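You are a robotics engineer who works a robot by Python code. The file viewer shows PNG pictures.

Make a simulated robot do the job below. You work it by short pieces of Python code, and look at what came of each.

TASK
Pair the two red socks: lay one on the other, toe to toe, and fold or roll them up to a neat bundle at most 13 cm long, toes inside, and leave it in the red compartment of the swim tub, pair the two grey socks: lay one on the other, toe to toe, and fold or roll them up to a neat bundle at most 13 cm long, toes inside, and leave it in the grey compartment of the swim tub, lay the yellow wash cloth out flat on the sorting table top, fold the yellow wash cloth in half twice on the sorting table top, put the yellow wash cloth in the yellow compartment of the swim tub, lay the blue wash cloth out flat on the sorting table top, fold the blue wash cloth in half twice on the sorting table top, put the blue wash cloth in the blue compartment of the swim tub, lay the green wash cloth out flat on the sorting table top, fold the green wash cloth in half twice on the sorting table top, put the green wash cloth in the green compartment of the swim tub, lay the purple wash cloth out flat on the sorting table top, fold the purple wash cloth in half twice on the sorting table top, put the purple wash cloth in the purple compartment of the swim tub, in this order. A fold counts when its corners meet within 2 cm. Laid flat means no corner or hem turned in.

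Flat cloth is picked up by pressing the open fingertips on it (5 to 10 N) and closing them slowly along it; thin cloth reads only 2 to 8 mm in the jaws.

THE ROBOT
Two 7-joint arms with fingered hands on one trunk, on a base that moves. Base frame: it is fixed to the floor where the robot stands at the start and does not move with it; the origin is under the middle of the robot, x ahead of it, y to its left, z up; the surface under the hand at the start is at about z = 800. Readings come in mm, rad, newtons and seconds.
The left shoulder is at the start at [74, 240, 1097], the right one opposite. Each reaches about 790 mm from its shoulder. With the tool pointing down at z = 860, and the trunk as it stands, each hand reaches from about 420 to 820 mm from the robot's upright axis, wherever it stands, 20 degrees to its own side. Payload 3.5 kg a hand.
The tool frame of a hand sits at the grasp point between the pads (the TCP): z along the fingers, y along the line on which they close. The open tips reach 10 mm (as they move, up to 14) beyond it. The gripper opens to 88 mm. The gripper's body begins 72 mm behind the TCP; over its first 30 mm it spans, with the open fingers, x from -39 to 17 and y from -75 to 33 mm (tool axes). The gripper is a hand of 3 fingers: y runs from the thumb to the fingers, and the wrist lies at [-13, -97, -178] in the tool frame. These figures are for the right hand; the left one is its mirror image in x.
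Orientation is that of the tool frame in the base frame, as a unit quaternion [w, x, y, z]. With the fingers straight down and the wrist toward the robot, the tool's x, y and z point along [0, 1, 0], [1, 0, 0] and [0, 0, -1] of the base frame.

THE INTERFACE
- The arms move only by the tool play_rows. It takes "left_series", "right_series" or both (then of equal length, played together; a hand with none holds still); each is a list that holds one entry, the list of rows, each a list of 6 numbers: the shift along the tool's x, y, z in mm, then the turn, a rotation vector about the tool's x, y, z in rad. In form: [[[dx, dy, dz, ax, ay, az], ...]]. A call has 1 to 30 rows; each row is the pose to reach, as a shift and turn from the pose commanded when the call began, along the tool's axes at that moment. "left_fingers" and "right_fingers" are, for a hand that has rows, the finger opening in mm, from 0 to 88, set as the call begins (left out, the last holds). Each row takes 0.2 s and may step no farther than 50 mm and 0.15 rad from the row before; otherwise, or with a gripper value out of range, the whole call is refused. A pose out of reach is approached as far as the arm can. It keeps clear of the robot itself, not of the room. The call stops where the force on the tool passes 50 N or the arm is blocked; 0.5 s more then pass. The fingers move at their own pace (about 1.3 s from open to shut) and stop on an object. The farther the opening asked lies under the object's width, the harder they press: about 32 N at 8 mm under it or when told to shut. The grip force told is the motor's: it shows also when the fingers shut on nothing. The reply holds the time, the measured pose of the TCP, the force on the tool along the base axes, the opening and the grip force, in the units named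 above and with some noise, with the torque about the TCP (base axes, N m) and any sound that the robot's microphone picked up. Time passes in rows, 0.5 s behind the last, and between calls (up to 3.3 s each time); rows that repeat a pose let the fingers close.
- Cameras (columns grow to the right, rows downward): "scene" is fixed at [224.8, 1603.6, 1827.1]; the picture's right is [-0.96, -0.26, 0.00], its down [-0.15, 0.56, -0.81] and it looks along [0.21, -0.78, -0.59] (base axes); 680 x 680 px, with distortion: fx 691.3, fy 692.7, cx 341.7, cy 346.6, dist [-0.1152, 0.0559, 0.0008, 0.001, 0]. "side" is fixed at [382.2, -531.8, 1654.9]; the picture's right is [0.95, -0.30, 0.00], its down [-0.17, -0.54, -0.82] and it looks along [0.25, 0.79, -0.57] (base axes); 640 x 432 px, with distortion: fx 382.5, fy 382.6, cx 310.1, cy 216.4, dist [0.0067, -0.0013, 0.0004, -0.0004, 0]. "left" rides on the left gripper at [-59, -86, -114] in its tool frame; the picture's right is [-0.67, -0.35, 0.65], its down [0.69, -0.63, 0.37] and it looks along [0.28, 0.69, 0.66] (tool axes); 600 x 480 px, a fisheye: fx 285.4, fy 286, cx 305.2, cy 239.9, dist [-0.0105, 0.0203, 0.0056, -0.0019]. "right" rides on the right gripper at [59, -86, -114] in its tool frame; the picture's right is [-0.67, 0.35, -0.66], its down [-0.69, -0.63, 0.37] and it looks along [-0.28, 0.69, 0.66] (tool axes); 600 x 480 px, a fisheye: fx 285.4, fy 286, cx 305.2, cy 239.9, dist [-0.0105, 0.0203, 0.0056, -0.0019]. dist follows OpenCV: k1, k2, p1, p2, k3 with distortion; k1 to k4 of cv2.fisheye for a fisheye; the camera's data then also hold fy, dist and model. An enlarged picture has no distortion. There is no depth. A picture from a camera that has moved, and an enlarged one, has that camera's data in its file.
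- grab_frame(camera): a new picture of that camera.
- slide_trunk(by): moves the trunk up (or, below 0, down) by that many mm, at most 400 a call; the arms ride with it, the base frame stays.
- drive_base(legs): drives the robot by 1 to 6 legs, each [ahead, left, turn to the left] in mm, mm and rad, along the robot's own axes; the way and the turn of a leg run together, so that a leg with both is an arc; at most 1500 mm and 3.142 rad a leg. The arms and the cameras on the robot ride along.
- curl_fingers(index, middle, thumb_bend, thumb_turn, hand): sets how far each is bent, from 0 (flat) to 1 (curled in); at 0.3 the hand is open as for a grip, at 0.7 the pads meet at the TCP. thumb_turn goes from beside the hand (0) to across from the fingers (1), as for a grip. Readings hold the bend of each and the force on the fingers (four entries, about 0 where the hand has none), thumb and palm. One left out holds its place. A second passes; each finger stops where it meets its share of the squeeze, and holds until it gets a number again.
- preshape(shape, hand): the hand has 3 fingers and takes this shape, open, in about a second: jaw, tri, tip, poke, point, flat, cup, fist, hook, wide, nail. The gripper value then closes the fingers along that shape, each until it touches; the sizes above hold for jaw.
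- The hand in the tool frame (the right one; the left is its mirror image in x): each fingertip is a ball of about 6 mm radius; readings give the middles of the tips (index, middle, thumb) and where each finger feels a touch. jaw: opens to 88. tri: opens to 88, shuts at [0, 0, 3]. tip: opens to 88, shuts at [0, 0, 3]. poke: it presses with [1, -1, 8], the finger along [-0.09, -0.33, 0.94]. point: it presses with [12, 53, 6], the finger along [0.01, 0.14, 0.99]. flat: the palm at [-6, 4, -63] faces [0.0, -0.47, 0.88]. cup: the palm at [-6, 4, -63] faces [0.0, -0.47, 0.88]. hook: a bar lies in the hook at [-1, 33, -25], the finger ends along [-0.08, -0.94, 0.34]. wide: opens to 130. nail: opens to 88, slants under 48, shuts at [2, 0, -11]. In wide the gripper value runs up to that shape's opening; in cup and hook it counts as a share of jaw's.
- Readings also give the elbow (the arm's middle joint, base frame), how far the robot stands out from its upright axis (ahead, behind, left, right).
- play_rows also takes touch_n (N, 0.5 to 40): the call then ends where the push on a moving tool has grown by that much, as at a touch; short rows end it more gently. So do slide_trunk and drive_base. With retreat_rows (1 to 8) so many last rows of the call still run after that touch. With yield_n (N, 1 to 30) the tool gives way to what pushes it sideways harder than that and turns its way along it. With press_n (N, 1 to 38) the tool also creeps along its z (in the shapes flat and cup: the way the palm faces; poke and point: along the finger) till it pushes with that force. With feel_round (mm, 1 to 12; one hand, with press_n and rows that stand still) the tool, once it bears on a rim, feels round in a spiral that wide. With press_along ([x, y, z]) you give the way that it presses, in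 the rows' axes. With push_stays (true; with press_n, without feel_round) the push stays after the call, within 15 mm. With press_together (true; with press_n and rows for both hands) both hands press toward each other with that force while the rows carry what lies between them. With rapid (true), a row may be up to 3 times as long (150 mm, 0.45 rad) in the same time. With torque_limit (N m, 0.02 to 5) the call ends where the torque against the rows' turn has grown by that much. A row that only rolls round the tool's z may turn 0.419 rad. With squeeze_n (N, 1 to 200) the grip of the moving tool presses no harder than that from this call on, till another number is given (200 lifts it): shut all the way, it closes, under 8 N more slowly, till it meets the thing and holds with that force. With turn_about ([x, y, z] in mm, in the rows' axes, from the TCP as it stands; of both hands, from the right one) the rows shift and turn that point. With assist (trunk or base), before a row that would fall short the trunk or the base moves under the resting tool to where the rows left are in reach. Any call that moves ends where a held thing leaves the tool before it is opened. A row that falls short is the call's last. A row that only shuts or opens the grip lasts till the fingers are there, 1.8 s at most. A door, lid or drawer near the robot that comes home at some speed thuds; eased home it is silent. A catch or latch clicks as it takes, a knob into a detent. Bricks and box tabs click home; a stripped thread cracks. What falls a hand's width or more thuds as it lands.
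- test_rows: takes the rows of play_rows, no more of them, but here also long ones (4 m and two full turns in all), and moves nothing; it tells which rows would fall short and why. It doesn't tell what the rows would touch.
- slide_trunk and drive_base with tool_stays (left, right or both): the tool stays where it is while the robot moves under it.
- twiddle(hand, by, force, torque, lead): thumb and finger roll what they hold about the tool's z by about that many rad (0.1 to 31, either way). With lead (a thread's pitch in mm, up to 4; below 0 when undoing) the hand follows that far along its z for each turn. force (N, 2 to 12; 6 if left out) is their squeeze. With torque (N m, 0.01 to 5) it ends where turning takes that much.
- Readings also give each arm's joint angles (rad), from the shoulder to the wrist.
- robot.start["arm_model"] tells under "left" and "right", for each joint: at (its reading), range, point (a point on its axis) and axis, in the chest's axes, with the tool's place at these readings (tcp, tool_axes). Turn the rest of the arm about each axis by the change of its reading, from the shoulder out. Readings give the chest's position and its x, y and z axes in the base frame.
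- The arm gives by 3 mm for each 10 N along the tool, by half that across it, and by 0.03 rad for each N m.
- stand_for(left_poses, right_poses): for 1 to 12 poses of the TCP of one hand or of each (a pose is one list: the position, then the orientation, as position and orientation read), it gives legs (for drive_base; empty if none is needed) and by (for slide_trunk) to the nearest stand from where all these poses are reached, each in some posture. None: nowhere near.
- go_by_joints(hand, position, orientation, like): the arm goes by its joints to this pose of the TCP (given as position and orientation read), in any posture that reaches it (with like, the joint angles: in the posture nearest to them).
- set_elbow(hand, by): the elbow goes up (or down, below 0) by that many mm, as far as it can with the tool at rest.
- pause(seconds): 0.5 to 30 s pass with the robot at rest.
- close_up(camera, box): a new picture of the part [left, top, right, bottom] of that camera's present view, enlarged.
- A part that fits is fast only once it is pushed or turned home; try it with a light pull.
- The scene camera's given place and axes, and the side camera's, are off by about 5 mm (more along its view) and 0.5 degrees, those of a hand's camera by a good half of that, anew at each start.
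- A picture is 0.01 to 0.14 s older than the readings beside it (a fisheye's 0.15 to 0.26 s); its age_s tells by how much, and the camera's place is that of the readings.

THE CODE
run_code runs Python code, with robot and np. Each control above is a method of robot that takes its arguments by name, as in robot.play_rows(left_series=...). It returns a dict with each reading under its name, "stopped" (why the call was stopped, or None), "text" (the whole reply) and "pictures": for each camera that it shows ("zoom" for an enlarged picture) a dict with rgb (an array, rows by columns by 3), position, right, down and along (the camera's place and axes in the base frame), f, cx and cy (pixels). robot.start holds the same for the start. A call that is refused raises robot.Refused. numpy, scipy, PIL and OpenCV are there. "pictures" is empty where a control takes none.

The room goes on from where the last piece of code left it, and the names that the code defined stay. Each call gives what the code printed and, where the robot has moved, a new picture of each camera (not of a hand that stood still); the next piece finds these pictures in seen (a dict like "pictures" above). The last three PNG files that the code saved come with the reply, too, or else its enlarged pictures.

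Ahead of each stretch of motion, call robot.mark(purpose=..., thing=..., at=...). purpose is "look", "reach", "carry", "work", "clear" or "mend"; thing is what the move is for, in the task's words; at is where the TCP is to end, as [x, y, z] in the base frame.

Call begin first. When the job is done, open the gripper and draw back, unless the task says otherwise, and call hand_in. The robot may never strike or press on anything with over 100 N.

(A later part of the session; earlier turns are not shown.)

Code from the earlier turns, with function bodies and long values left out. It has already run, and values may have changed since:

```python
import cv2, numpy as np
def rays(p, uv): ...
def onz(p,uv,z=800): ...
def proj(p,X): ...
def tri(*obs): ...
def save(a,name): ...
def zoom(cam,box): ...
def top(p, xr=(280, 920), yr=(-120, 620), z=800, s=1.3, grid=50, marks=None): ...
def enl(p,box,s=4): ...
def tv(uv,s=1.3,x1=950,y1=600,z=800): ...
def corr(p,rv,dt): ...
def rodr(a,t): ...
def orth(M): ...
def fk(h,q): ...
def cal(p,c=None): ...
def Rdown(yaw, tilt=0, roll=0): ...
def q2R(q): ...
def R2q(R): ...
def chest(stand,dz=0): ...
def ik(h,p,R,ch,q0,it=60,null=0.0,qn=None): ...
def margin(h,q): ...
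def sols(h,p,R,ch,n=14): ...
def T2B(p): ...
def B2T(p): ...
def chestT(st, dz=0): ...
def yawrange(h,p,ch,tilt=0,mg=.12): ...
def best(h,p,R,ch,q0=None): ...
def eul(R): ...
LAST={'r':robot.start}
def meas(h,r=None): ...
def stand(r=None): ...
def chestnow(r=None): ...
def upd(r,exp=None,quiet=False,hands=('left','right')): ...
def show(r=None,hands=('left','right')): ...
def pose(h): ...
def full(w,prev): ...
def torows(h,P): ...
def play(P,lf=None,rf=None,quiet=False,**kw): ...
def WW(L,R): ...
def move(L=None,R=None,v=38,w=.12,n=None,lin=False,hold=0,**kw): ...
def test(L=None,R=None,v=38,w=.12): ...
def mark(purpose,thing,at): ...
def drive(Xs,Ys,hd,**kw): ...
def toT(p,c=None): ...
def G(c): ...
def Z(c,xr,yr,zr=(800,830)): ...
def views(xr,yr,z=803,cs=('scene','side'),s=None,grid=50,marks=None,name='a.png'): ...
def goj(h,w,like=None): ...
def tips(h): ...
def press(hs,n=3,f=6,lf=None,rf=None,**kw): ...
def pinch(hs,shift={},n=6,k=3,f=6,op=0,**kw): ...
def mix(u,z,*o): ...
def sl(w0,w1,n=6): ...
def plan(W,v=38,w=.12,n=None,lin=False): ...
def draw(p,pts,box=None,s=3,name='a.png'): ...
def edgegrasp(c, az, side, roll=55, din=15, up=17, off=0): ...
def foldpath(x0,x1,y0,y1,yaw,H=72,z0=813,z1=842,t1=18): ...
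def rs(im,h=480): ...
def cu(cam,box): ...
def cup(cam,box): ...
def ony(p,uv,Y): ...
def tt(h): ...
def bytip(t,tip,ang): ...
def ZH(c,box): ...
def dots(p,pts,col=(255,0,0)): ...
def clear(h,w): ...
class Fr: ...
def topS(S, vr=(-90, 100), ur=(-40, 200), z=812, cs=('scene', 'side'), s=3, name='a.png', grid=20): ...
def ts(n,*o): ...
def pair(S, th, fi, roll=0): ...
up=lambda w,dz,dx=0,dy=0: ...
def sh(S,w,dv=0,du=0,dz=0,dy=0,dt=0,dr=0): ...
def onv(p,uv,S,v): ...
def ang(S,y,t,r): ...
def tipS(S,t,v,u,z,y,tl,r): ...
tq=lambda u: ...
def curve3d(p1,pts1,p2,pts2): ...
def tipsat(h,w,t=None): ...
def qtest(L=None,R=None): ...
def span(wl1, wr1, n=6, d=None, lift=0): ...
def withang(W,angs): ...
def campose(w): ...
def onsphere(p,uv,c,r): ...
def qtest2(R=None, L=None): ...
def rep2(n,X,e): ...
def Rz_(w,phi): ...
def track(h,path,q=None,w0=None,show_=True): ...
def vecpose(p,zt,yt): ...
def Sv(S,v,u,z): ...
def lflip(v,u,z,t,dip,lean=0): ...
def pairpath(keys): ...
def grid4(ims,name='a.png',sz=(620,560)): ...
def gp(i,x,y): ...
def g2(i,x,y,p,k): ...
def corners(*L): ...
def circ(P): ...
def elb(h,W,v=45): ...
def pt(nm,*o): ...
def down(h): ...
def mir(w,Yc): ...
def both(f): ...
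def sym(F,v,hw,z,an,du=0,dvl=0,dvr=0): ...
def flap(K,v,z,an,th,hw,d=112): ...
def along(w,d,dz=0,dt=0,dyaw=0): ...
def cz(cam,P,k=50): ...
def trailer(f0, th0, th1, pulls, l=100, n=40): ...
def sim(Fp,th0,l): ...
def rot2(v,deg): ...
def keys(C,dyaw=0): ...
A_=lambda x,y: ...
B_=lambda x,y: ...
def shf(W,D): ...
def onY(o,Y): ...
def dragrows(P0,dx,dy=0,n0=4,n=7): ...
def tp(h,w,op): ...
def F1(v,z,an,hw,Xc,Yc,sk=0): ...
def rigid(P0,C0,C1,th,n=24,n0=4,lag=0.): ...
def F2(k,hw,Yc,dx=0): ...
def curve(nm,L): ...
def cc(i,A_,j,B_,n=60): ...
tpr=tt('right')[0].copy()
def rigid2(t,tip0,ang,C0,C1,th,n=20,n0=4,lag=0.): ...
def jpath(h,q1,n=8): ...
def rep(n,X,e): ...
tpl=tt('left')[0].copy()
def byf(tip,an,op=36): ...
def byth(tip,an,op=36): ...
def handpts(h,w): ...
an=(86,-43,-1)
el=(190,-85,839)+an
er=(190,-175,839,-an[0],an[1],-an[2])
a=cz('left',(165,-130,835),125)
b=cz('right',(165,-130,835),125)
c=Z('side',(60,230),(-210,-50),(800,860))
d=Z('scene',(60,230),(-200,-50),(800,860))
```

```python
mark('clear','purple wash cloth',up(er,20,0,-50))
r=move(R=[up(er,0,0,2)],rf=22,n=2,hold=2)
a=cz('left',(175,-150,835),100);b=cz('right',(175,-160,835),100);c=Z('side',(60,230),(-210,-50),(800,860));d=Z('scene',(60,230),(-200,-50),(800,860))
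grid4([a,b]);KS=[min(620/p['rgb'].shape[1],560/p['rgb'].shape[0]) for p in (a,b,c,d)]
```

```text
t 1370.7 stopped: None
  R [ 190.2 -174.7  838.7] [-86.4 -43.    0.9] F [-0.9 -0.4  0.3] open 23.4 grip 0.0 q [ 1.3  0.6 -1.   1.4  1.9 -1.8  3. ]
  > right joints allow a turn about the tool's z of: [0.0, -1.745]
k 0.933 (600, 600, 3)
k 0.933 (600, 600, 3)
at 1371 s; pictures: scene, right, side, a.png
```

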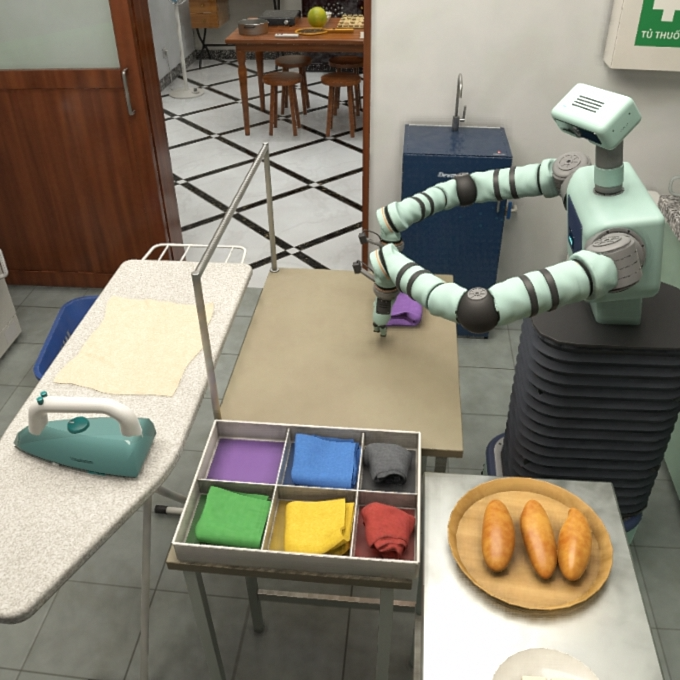

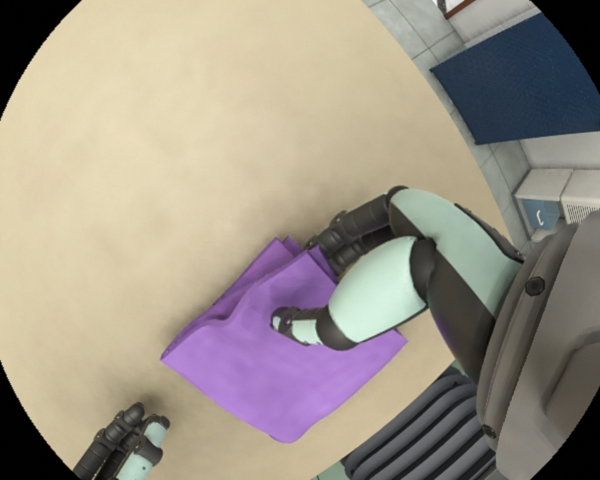

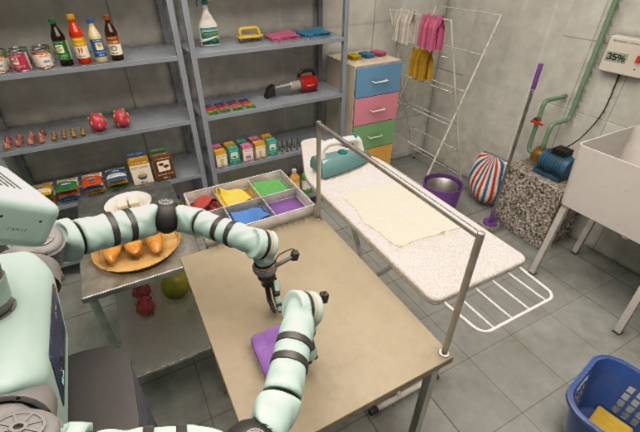

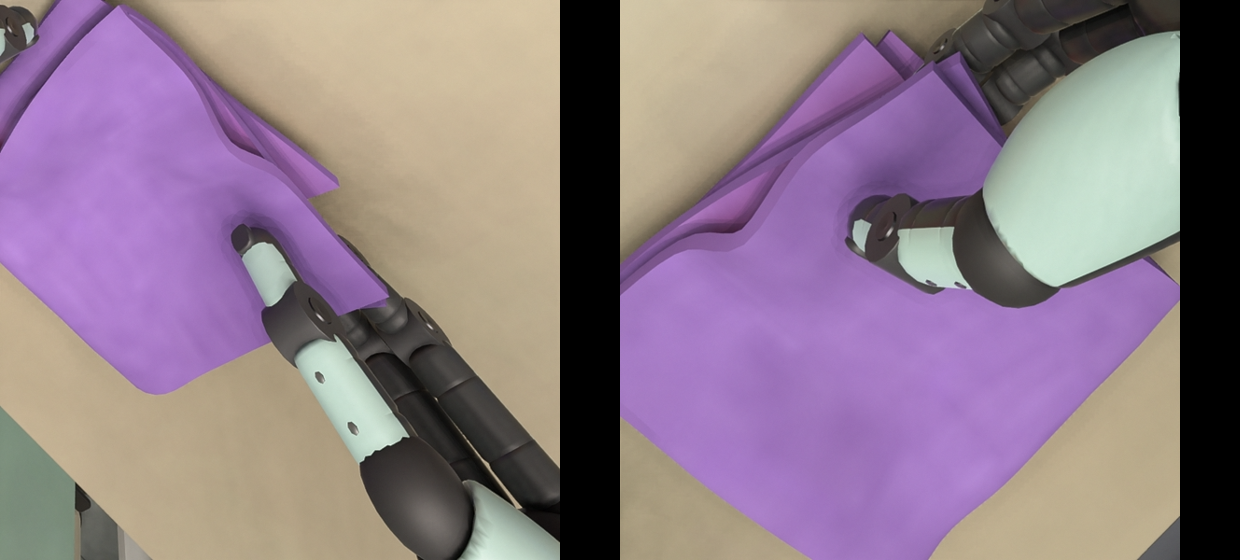

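```python
r=move(R=[up(er,0,7,-12),up(er,1,18,-40)],v=10,hold=2)
a=cz('left',(195,-175,820),80);b=cz('right',(195,-180,820),80);c=G('right');d=G('left')
grid4([a,b,c,d]);KS=[min(620/p['rgb'].shape[1],560/p['rgb'].shape[0]) for p in (a,b,c,d)]
```

```text
t 1372.6 stopped: None
  R [ 207.6 -216.7  840.4] [-86.4 -43.    0.9] F [-0.2  0.7  0.4] open 23.4 grip 0.1 q [ 1.3  0.7 -1.   1.3  1.9 -1.8  2.9]
  > right joints allow a turn about the tool's z of: [0.524, -1.745]
k 0.933 (600, 600, 3)
k 0.933 (600, 600, 3)
k 1.033 (480, 600, 3)
k 1.033 (480, 600, 3)
at 1373 s; pictures: scene, right, side, a.png
```

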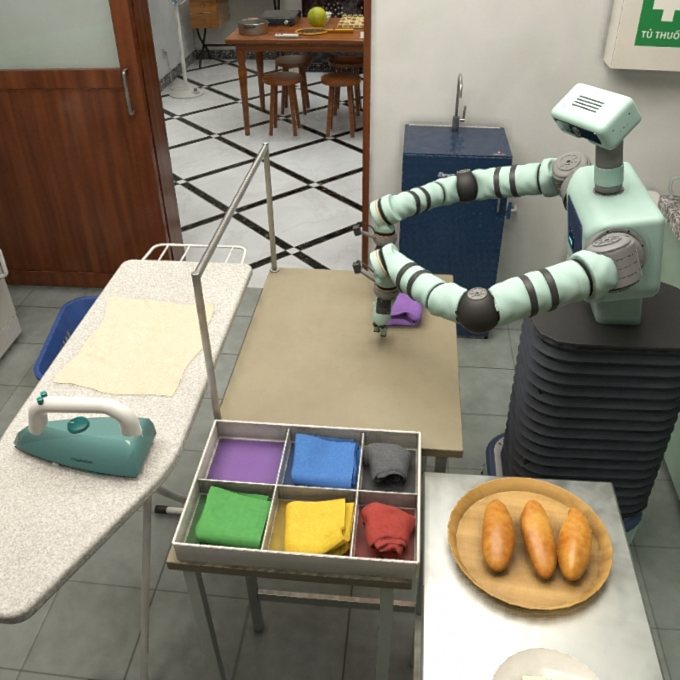

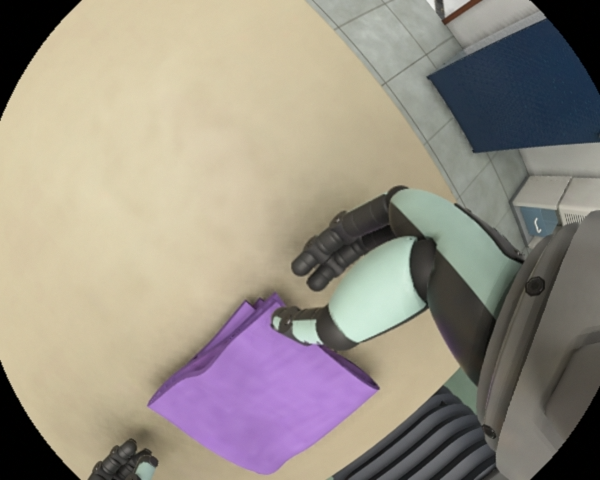

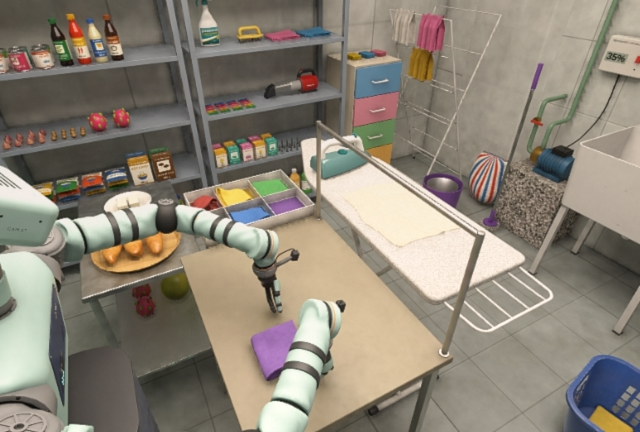

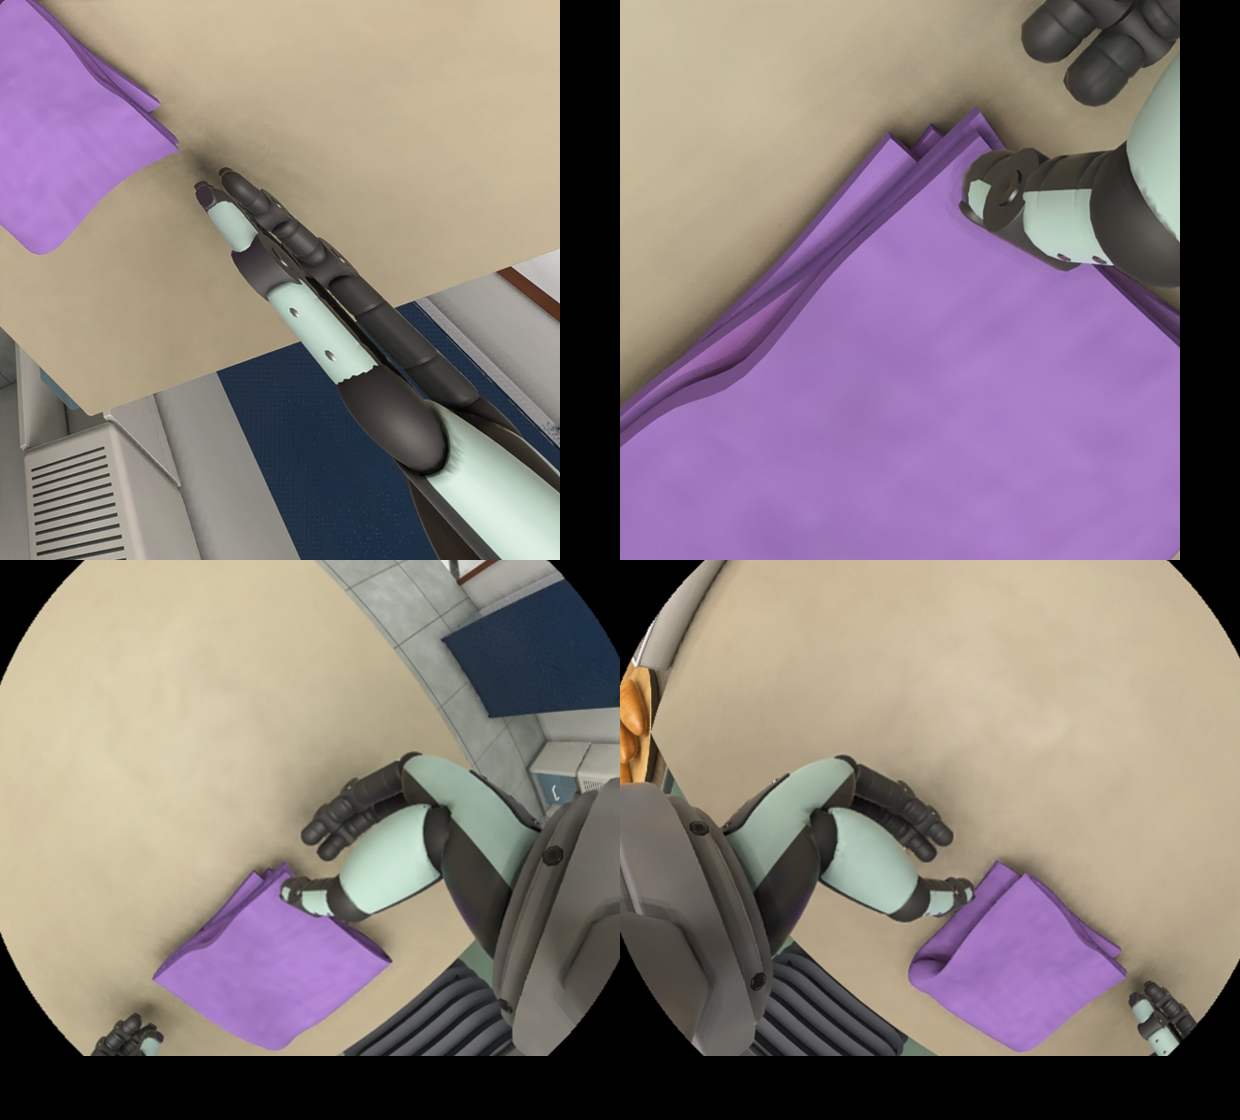

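```python
a=cz('left',(207,-195,818),22);b=cz('right',(207,-195,815),26);c=Z('scene',(180,230),(-215,-170),(800,835));d=Z('side',(70,230),(-215,-55),(800,840))
grid4([a,b,c,d]);KS=[min(620/p['rgb'].shape[1],560/p['rgb'].shape[0]) for p in (a,b,c,d)]
```

```text
k 0.933 (600, 600, 3)
k 0.933 (600, 600, 3)
k 0.824 (680, 680, 3)
k 0.969 (435, 640, 3)
at 1373 s; pictures: a.png
```

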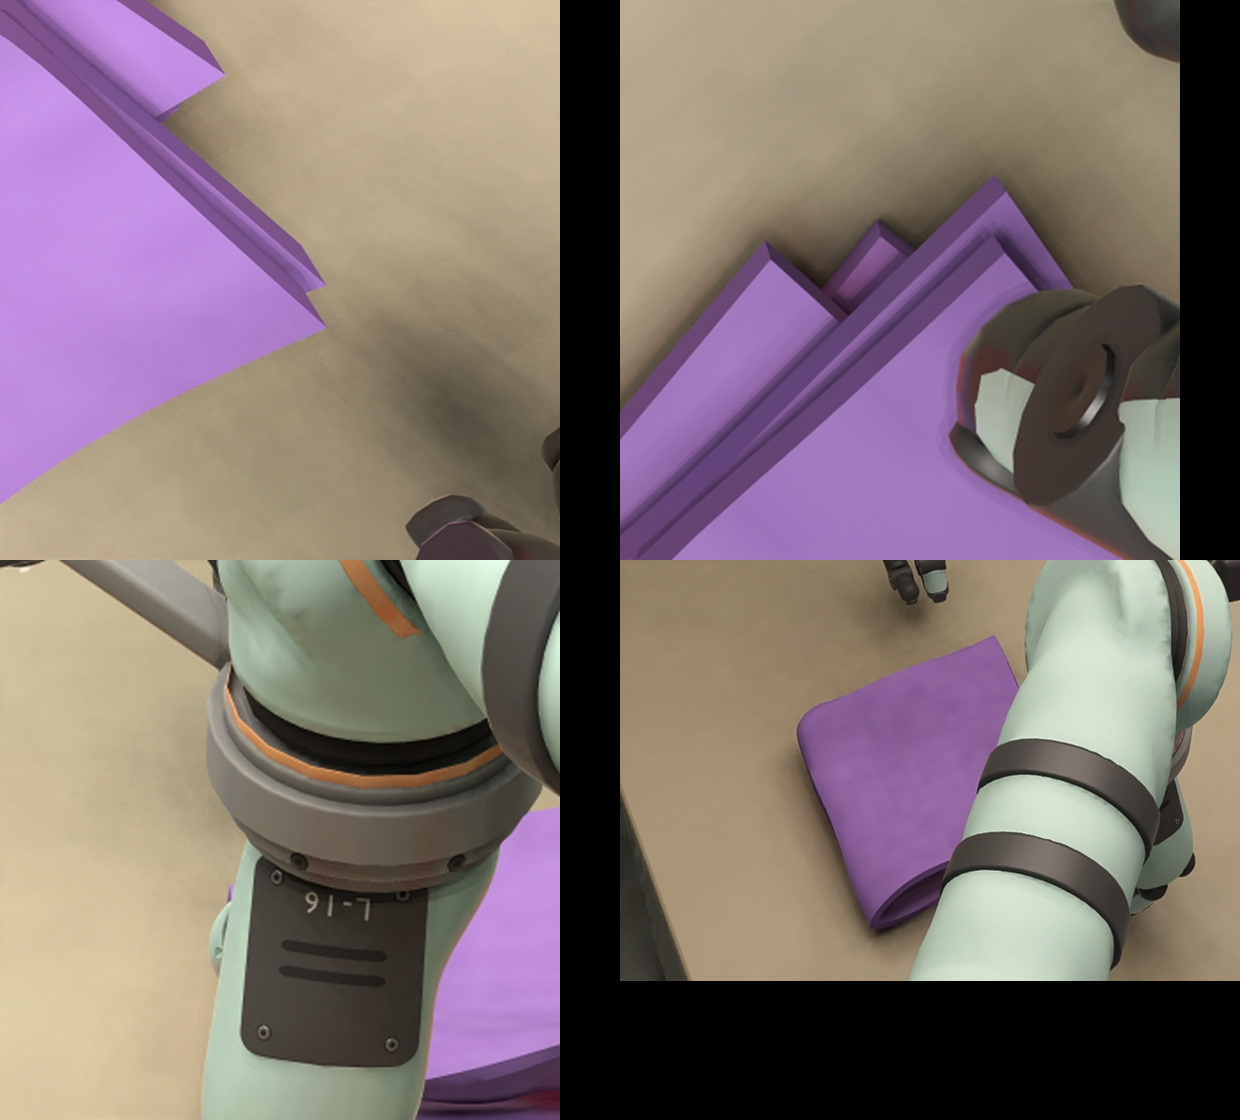

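```python
T1=pt('T1',gp(0,326,327),gp(1,1001,248));T2=pt('T2',gp(0,326,286),gp(1,1004,193));T3=pt('T3',gp(0,225,74),gp(1,770,259));T4=onz(*gp(1,881,236),805)
P=np.array([T1,T2,T3,T4]);print(P.round(1))
D=np.linalg.norm(P[:,None]-P[None],axis=2);H=np.linalg.norm(P[:,None,:2]-P[None,:,:2],axis=2);print({f'{i+1}{j+1}':(round(D[i,j]),round(H[i,j])) for i in range(4) for j in range(i+1,4)})
print(b['position'],a['position'])
gl_=G('left');gr_=G('right')
pt('flap crease corner',(gl_,(392,304)),(gr_,(148,404)),gp(3,994,636));print('base crease',onz(gl_,(364,291),805).round())
pt('fold hem',(gr_,(379,389)),gp(3,876,925));pt('fold crease',(gl_,(279,402)),gp(3,800,725))
```

```text
T1 [ 206. -203.  819.] [1.2, 1.2]
T2 [ 208. -205.  814.] [1.4, 1.4]
T3 [ 216. -187.  809.] [1.5, 1.5]
[[ 206.  -202.7  819.4]
 [ 207.5 -205.1  813.9]
 [ 215.7 -186.7  809. ]
 [ 207.7 -193.7  805. ]]
{'12': (6, 3), '13': (21, 19), '14': (17, 9), '23': (21, 20), '24': (14, 11), '34': (11, 11)}
[ 266.7 -229.2  981.2] [251.7 -25.7 987.2]
flap crease corner [213. -80. 824.] [0.7, 1.9, 1.5]
base crease [202. -65. 805.]
fold hem [  88. -208.  818.] [2.0, 2.0]
fold crease [ 95. -83. 822.] [1.0, 1.0]
at 1373 s; pictures: none, as the robot has not moved
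```

```python
mark('reach','purple wash cloth',(196,-216,814))
for h in ('right','left'):
    r=robot.preshape(shape='poke',hand=h);LAST['r']=r
AL=(-70,20,0);AR=(80,20,0)
WL=[(190,-32,868,60,-34,0),(186,-36,872,0,-6,0),bytip(tpl,(185,-50,845),(-60,16,0)),bytip(tpl,(185,-55,812),AL)]
WR=[(205,-226,866,-60,-34,0),(200,-226,872,5,-6,0),bytip(tpr,(196,-222,845),(70,16,0)),bytip(tpr,(196,-217,816),AR)]
P=plan({'left':WL,'right':WR},v=30,w=.14);print(len(P['left']),[int(np.linalg.norm(handpts('left',l)[:,None]-handpts('right',r_)[None],axis=2).min()) for l,r_ in zip(P['left'][::2],P['right'][::2])])
tx=robot.test_rows(left_series=[torows('left',P['left'][:30])],right_series=[torows('right',P['right'][:30])])['text'][:160];print(tx);elb('left',WL)
assert 'every row' in tx
r=play({h:np.r_[p,p[-1:]] for h,p in P.items()})
print(tt('left')[0],tt('right')[0],tips('left')[0],tips('right')[0])
a=cz('left',(185,-70,812),70);b=cz('right',(200,-200,815),60);c=Z('scene',(70,230),(-215,-50),(800,835));d=Z('side',(70,230),(-215,-55),(800,840))
grid4([a,b,c,d]);KS=[min(620/p['rgb'].shape[1],560/p['rgb'].shape[0]) for p in (a,b,c,d)]
```

```text
24 [136, 133, 107, 69, 49, 51, 76, 120, 102, 88, 82, 78]
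every row is in reach
left fingertips at the last pose, as now bent (base frame): [[509.0, 167.0, 811.0], [506.0, 189.0, 848.0], [494.0, 176.0, 844.0]]
right fi
left elbow lowest [-96. 245. 928.   0.] end [-96. 245. 928.   0.] maxerr 0.0 q [ 0.8  0.6 -0.6  1.5  1.8 -1.1 -0.5]
t 1381.2 stopped: None
  L [185.9 -51.9 812.2] [-70.1  20.    0.1] F [-0.3  0.1  0.1] open 0.0 grip 0.1 q [ 1.   0.8 -1.   1.5  2.  -0.7 -0.6]
  R [ 196.6 -218.5  815.6] [80.2 20.4  0. ] F [ 0.2  0.1 -0.1] open 0.1 grip 0.0 q [ 0.9  0.7 -0.7  1.3  2.2 -1.2 -0.8]
  > left joints allow a turn about the tool's z of: [3.665, -0.175] | right joints allow a turn about the tool's z of: [3.142, -1.047]
[-1.9  0.4  1.7] [ 1.4 -0.3  2.8] [184.5 -53.5 810.7] [ 195.3 -217.6  812.9]
k 0.933 (600, 600, 3)
k 0.933 (600, 600, 3)
k 0.824 (680, 680, 3)
k 0.969 (435, 640, 3)
at 1381 s; pictures: scene, right, left, side, a.png
```

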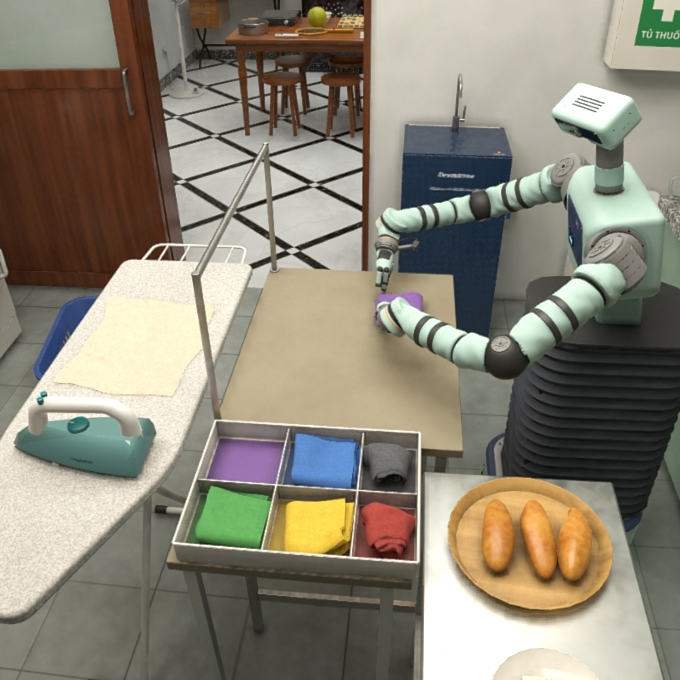

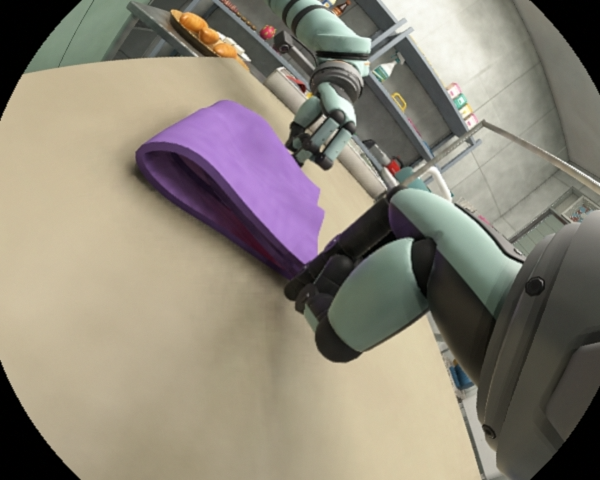

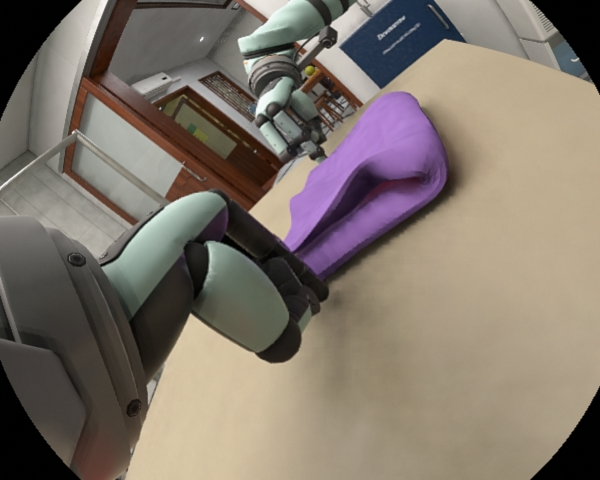

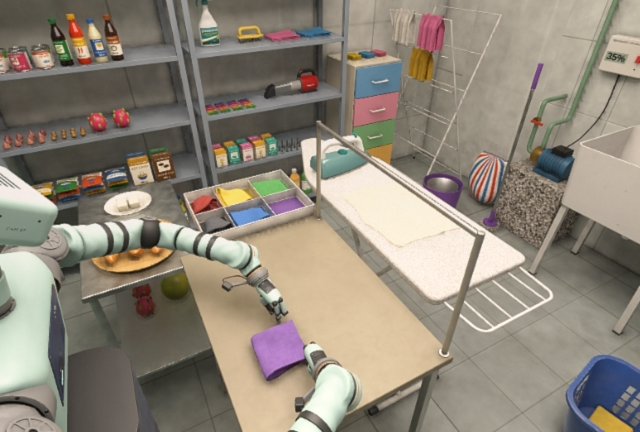

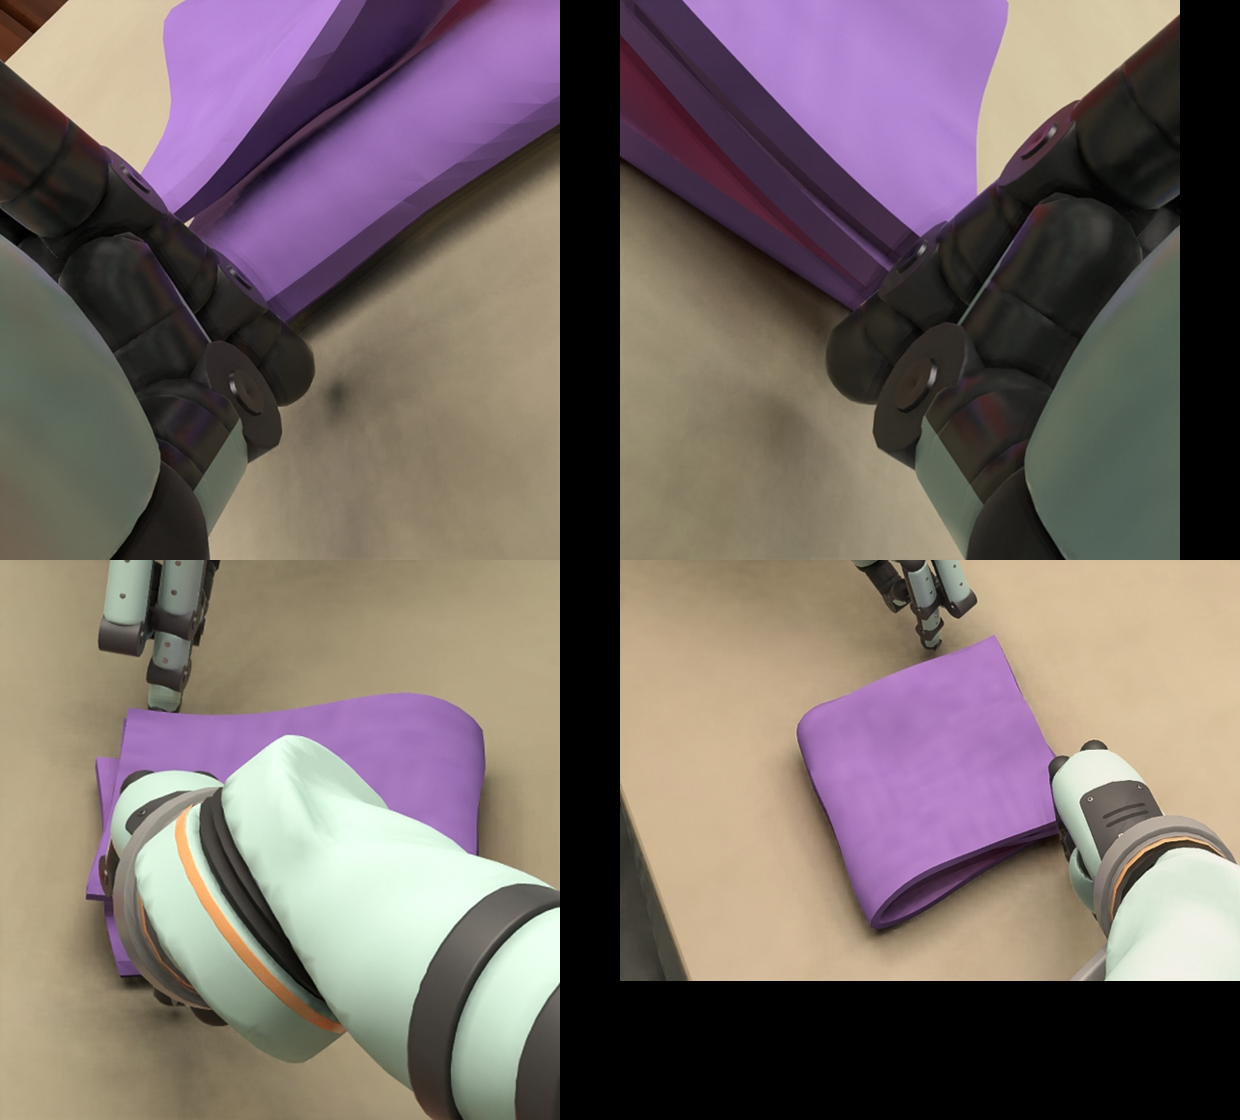

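```python
mark('work','purple wash cloth',(197,-194,815))
l1=bytip(tpl,(185,-59,808.5),AL)
PR=np.array([bytip(tpr,(197,y,816),AR) for y in (-216,-213,-209,-205,-201,-197,-194,-193,-193)]);PL=np.array([l1]*len(PR))
r=play({'left':PL,'right':PR})
print(tips('left')[0],tips('right')[0])
a=cz('left',(185,-70,812),70);b=cz('right',(200,-190,815),60);c=Z('scene',(70,230),(-215,-50),(800,835));d=Z('side',(70,230),(-215,-55),(800,840))
grid4([a,b,c,d]);KS=[min(620/p['rgb'].shape[1],560/p['rgb'].shape[0]) for p in (a,b,c,d)]
```

```text
t 1383.2 stopped: None
  L [187.2 -56.6 811.9] [-70.1  19.9   0.1] F [ 0.3  0.1 -0.4] open 0.0 grip 0.1 q [ 1.   0.8 -1.   1.5  1.9 -0.7 -0.6]
  R [ 201.7 -194.4  819.5] [80.1 20.3  0.2] F [-0.2 -0.6 -0.3] open 0.1 grip 0.1 q [ 1.   0.6 -0.7  1.2  2.1 -1.2 -0.8]
  > left joints allow a turn about the tool's z of: [3.665, -0.175] | right joints allow a turn about the tool's z of: [3.142, -1.047]
[185.7 -58.2 810.4] [ 200.4 -193.4  816.8]
k 0.933 (600, 600, 3)
k 0.933 (600, 600, 3)
k 0.824 (680, 680, 3)
k 0.969 (435, 640, 3)
at 1383 s; pictures: scene, right, left, side, a.png
```

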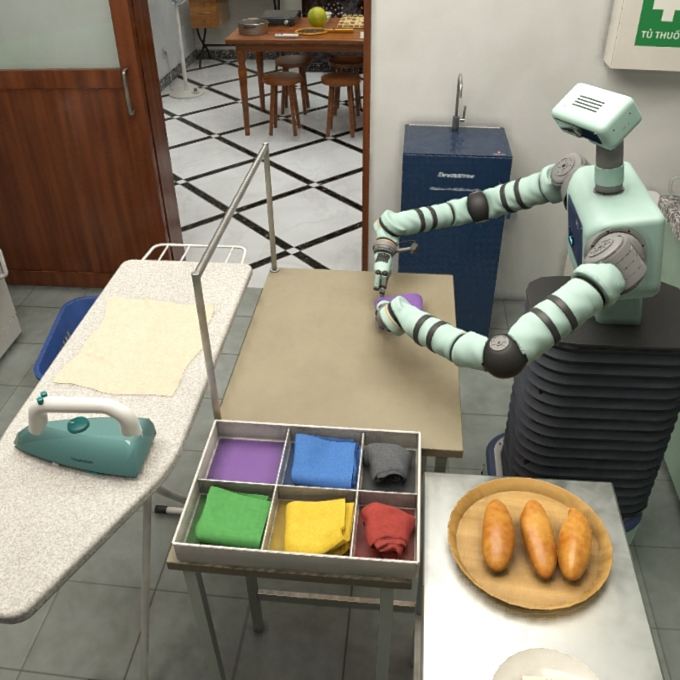

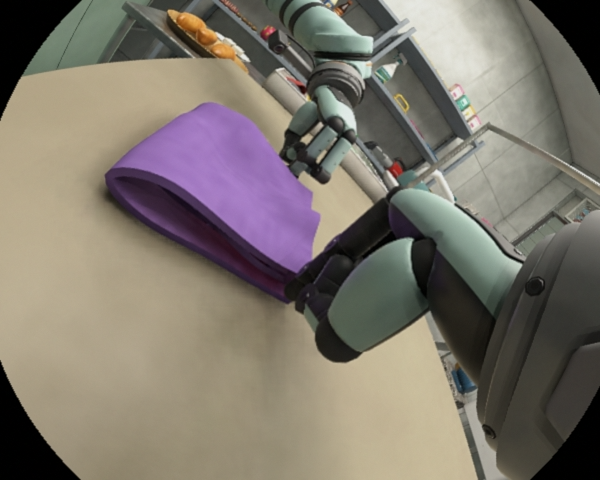

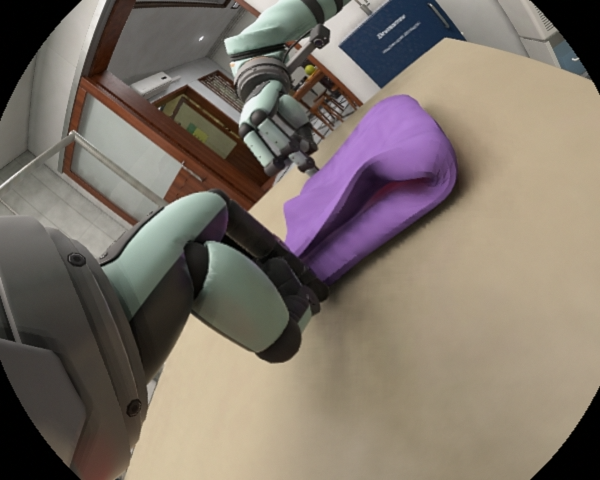

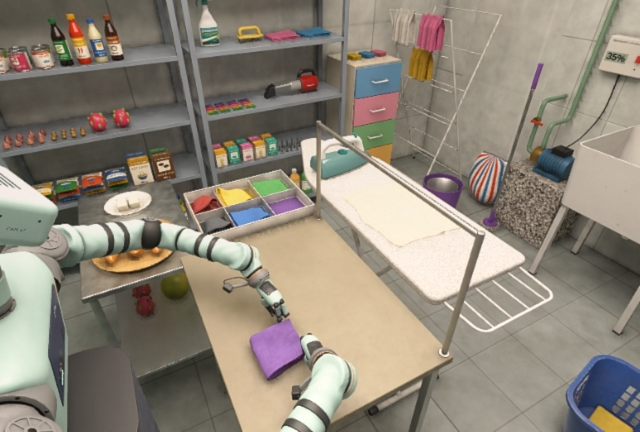

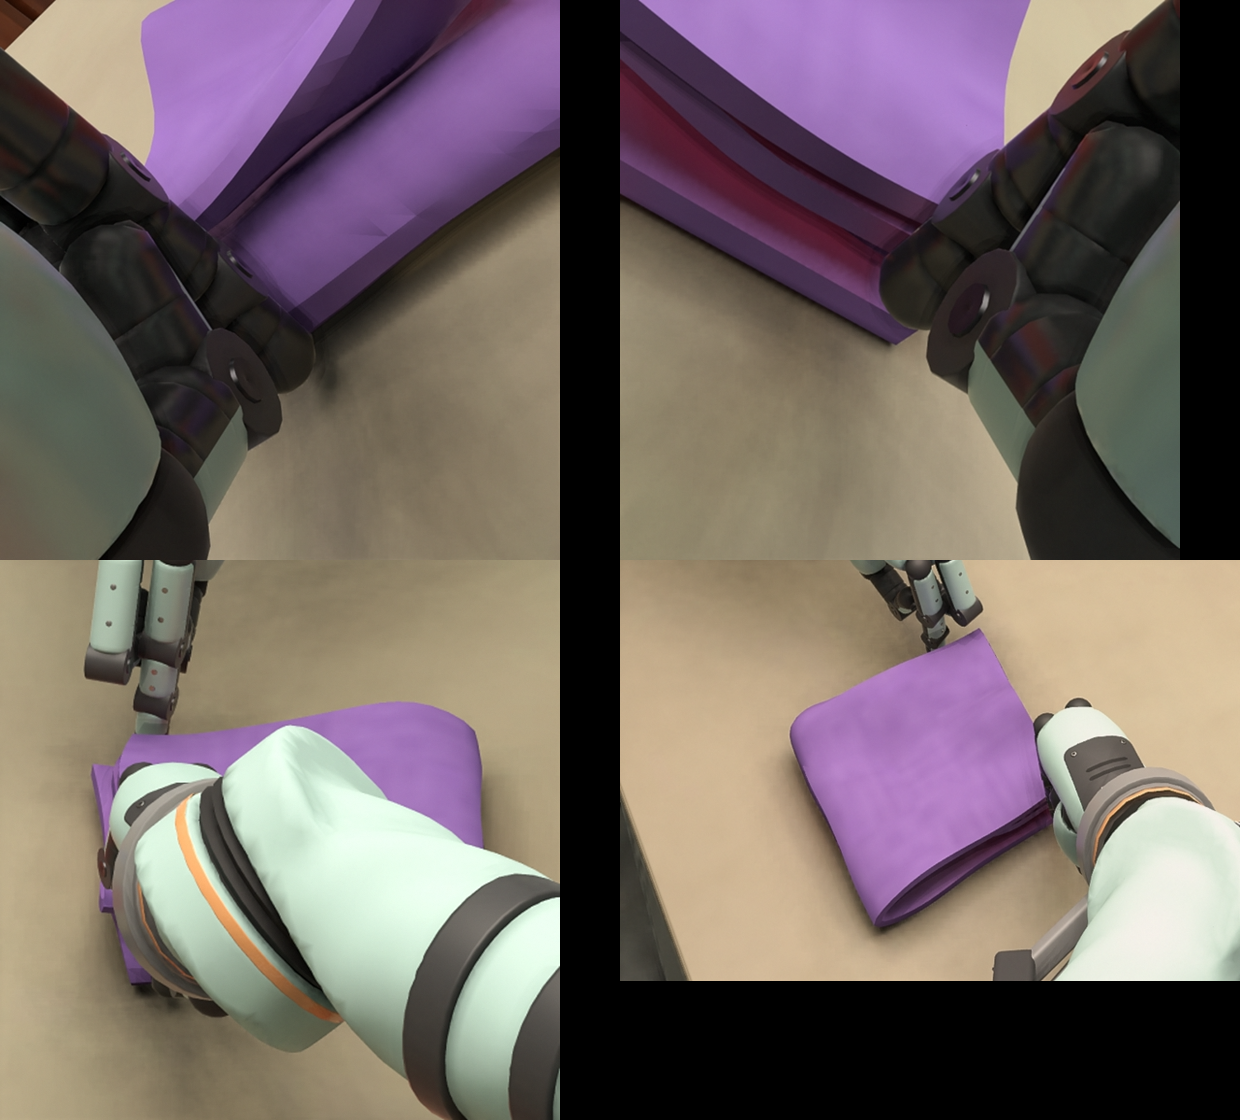

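```python
mark('clear','purple wash cloth',(180,-215,858))
r=move(R=[bytip(tpr,(197,-208,817),AR),bytip(tpr,(190,-218,835),AR),bytip(tpr,(176,-216,858),AR)],L=[bytip(tpl,(185,-53,810),AL),bytip(tpl,(180,-52,832),AL),bytip(tpl,(168,-60,858),AL)],v=14,hold=2)
a=cz('left',(207,-190,818),30);b=cz('right',(207,-190,815),45);c=Z('scene',(180,230),(-215,-170),(800,835));d=Z('side',(70,230),(-215,-55),(800,840))
grid4([a,b,c,d]);KS=[min(620/p['rgb'].shape[1],560/p['rgb'].shape[0]) for p in (a,b,c,d)]
```

```text
t 1385.2 stopped: None
  L [171.3 -60.3 862. ] [-70.1  19.9   0.1] F [-0.3 -0.4 -0.3] open 0.0 grip 0.1 q [ 1.1  0.9 -1.   1.6  1.9 -0.7 -0.4]
  R [ 177.3 -217.2  860.1] [79.9 20.2  0.2] F [-0.1 -0.7  0.5] open 0.1 grip 0.0 q [ 0.9  0.8 -0.7  1.5  2.1 -1.2 -0.6]
  > left joints allow a turn about the tool's z of: [3.84, -0.175] | right joints allow a turn about the tool's z of: [2.443, -3.665]
k 0.933 (600, 600, 3)
k 0.933 (600, 600, 3)
k 0.824 (680, 680, 3)
k 0.969 (435, 640, 3)
at 1385 s; pictures: scene, right, left, side, a.png
```

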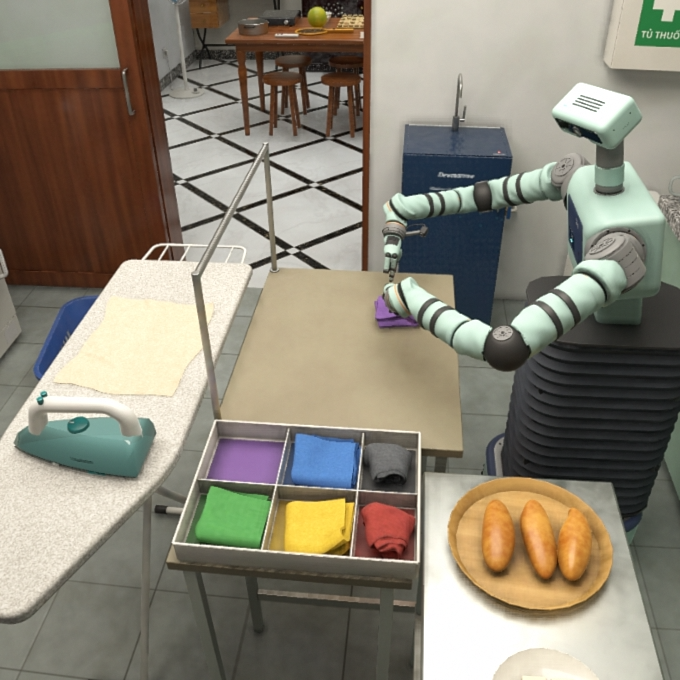

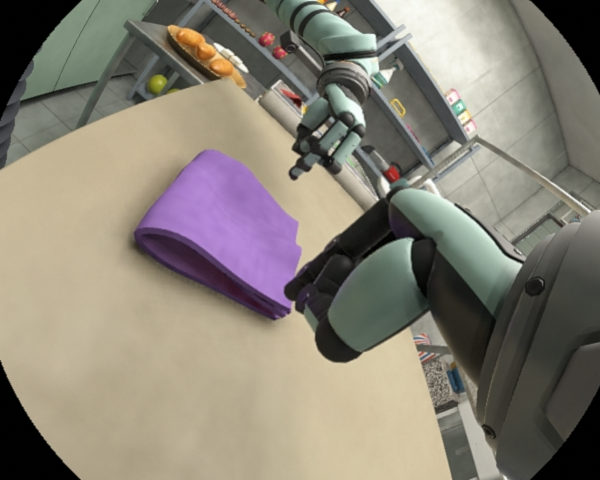

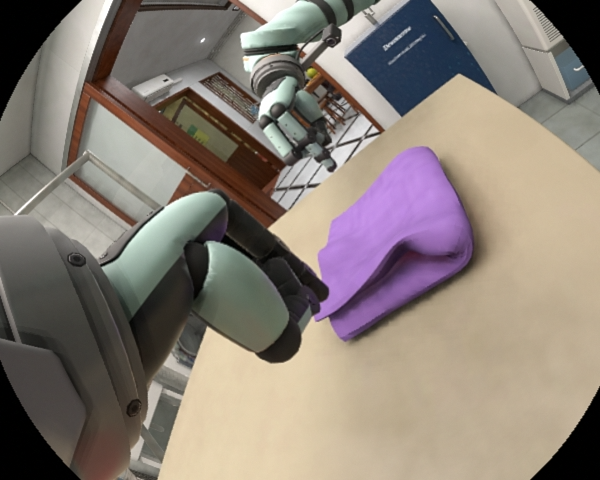

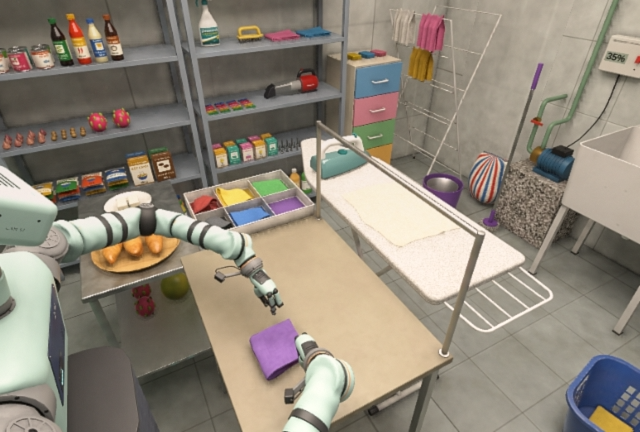

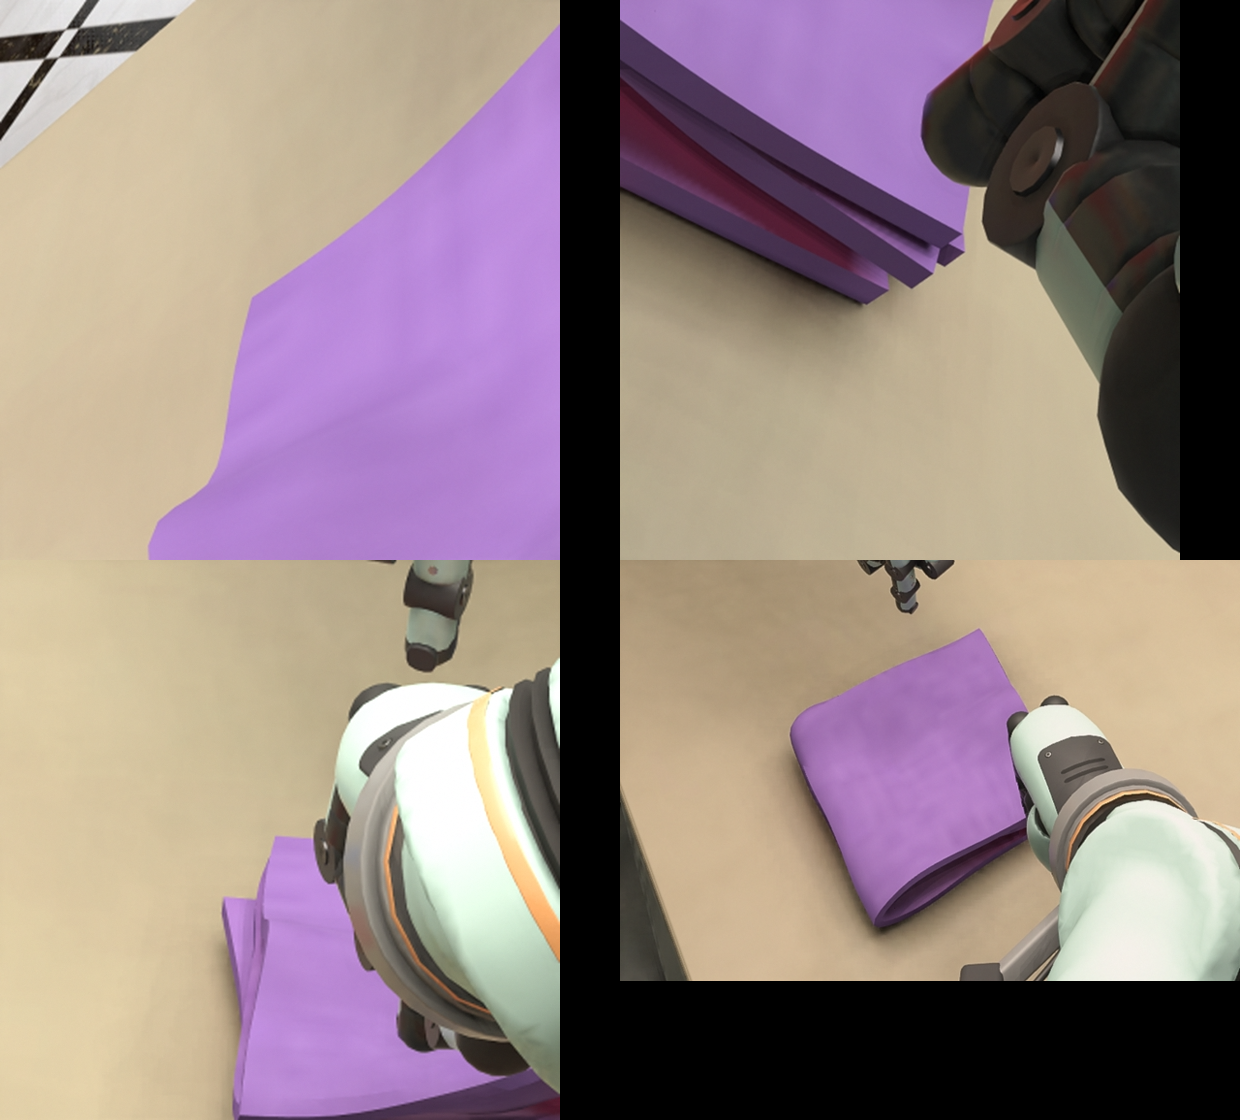

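```python
def dists(P):
    P=np.array(P);D=np.linalg.norm(P[:,None]-P[None],axis=2);H=np.linalg.norm(P[:,None,:2]-P[None,:,:2],axis=2);print({f'{i+1}{j+1}':(round(D[i,j]),round(H[i,j])) for i in range(4) for j in range(i+1,4)})
T1=pt('T1',gp(0,252,298),gp(1,963,234),gp(2,276,837));T3=pt('T3',gp(1,965,251),gp(2,224,898));T4=onz(*gp(1,890,290),805)
for z in (812,815,818):print('T2',onz(*gp(1,935,272),z).round())
T2=onz(*gp(1,935,272),T1[2]-6);print(T4.round());dists([T1,T2,T3,T4])
gl_=G('left');gr_=G('right')
pt('flap crease corner',(gl_,(316,320)),gp(3,979,629));print('base crease',onz(gl_,(345,339),803).round())
pt('fold hem',(gr_,(135,237)),gp(3,878,922));pt('fold crease',(gl_,(470,250)),gp(3,793,728))
```

```text
T1 [ 208. -188.  822.] [1.1, 1.2, 1.4]
T3 [ 219. -179.  812.] [1.0, 1.0]
T2 [ 214. -185.  812.]
T2 [ 212. -189.  815.]
T2 [ 209. -192.  818.]
[ 213. -185.  805.]
{'12': (7, 3), '13': (17, 14), '14': (18, 5), '23': (14, 13), '24': (12, 5), '34': (11, 9)}
flap crease corner [209. -71. 825.] [0.6, 0.6]
base crease [201. -62. 803.]
fold hem [  92. -202.  807.] [0.1, 0.1]
fold crease [ 95. -76. 813.] [1.3, 1.3]
at 1385 s; pictures: none, as the robot has not moved
```

```python
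tl0=(135,-97,833);tr0=(188,-145,830)
C0=np.array([151,-132.5]);C1=np.array([29,-55.]);th=-97
PL=rigid2(tpl,tl0,AL,C0,C1,th,24,6);PR=rigid2(tpr,tr0,AR,C0,C1,th,24,6)
print(PL[-1].round(),PR[-1].round())
WL=[bytip(tpl,(140,-92,856),AL),bytip(tpl,tl0,AL)];WR=[bytip(tpr,(186,-155,852),AR),bytip(tpr,tr0,AR)]
print(qtest2(L=WL+list(PL[9::5]),R=WR+list(PR[9::5])));elb('left',WL+list(PL[9::5]))
mark('reach','purple wash cloth',WR[-1])
r=move(L=WL,R=WR,v=16,hold=1)
print(tips('left')[0],tips('right')[0])
a=G('left');b=G('right');c=Z('scene',(70,230),(-215,-50),(800,835));d=Z('side',(70,230),(-215,-55),(800,840))
grid4([a,b,c,d]);KS=[min(620/p['rgb'].shape[1],560/p['rgb'].shape[0]) for p in (a,b,c,d)]
```

```text
[ 68. -42. 836. -70.  20.   0.] [ 15. -92. 833.  80.  20.   0.]
every row is in reach
left elbow lowest [-126.  305.  951.    0.] end [-153.  327.  952.    0.] maxerr 0.0 q [ 0.7  0.9 -0.7  2.   1.5 -0.9 -0.1]
t 1387.1 stopped: None
  L [135.9 -94.6 835. ] [-70.1  19.9   0.1] F [ 0.5 -0.1 -0.2] open 0.0 grip 0.0 q [ 1.1  0.9 -1.1  1.7  1.6 -0.6 -0.2]
  R [ 189.7 -146.4  834.4] [79.9 20.2  0.2] F [ 0.4 -0.5 -0.5] open 0.1 grip 0.1 q [ 1.   0.6 -0.7  1.3  2.  -1.1 -0.6]
  > left joints allow a turn about the tool's z of: [4.014, 0.0] | right joints allow a turn about the tool's z of: [2.793, -1.222]
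[134.5 -96.1 833.5] [ 188.5 -145.5  831.7]
k 1.033 (480, 600, 3)
k 1.033 (480, 600, 3)
k 0.824 (680, 680, 3)
k 0.969 (435, 640, 3)
at 1387 s; pictures: scene, right, left, side, a.png
```

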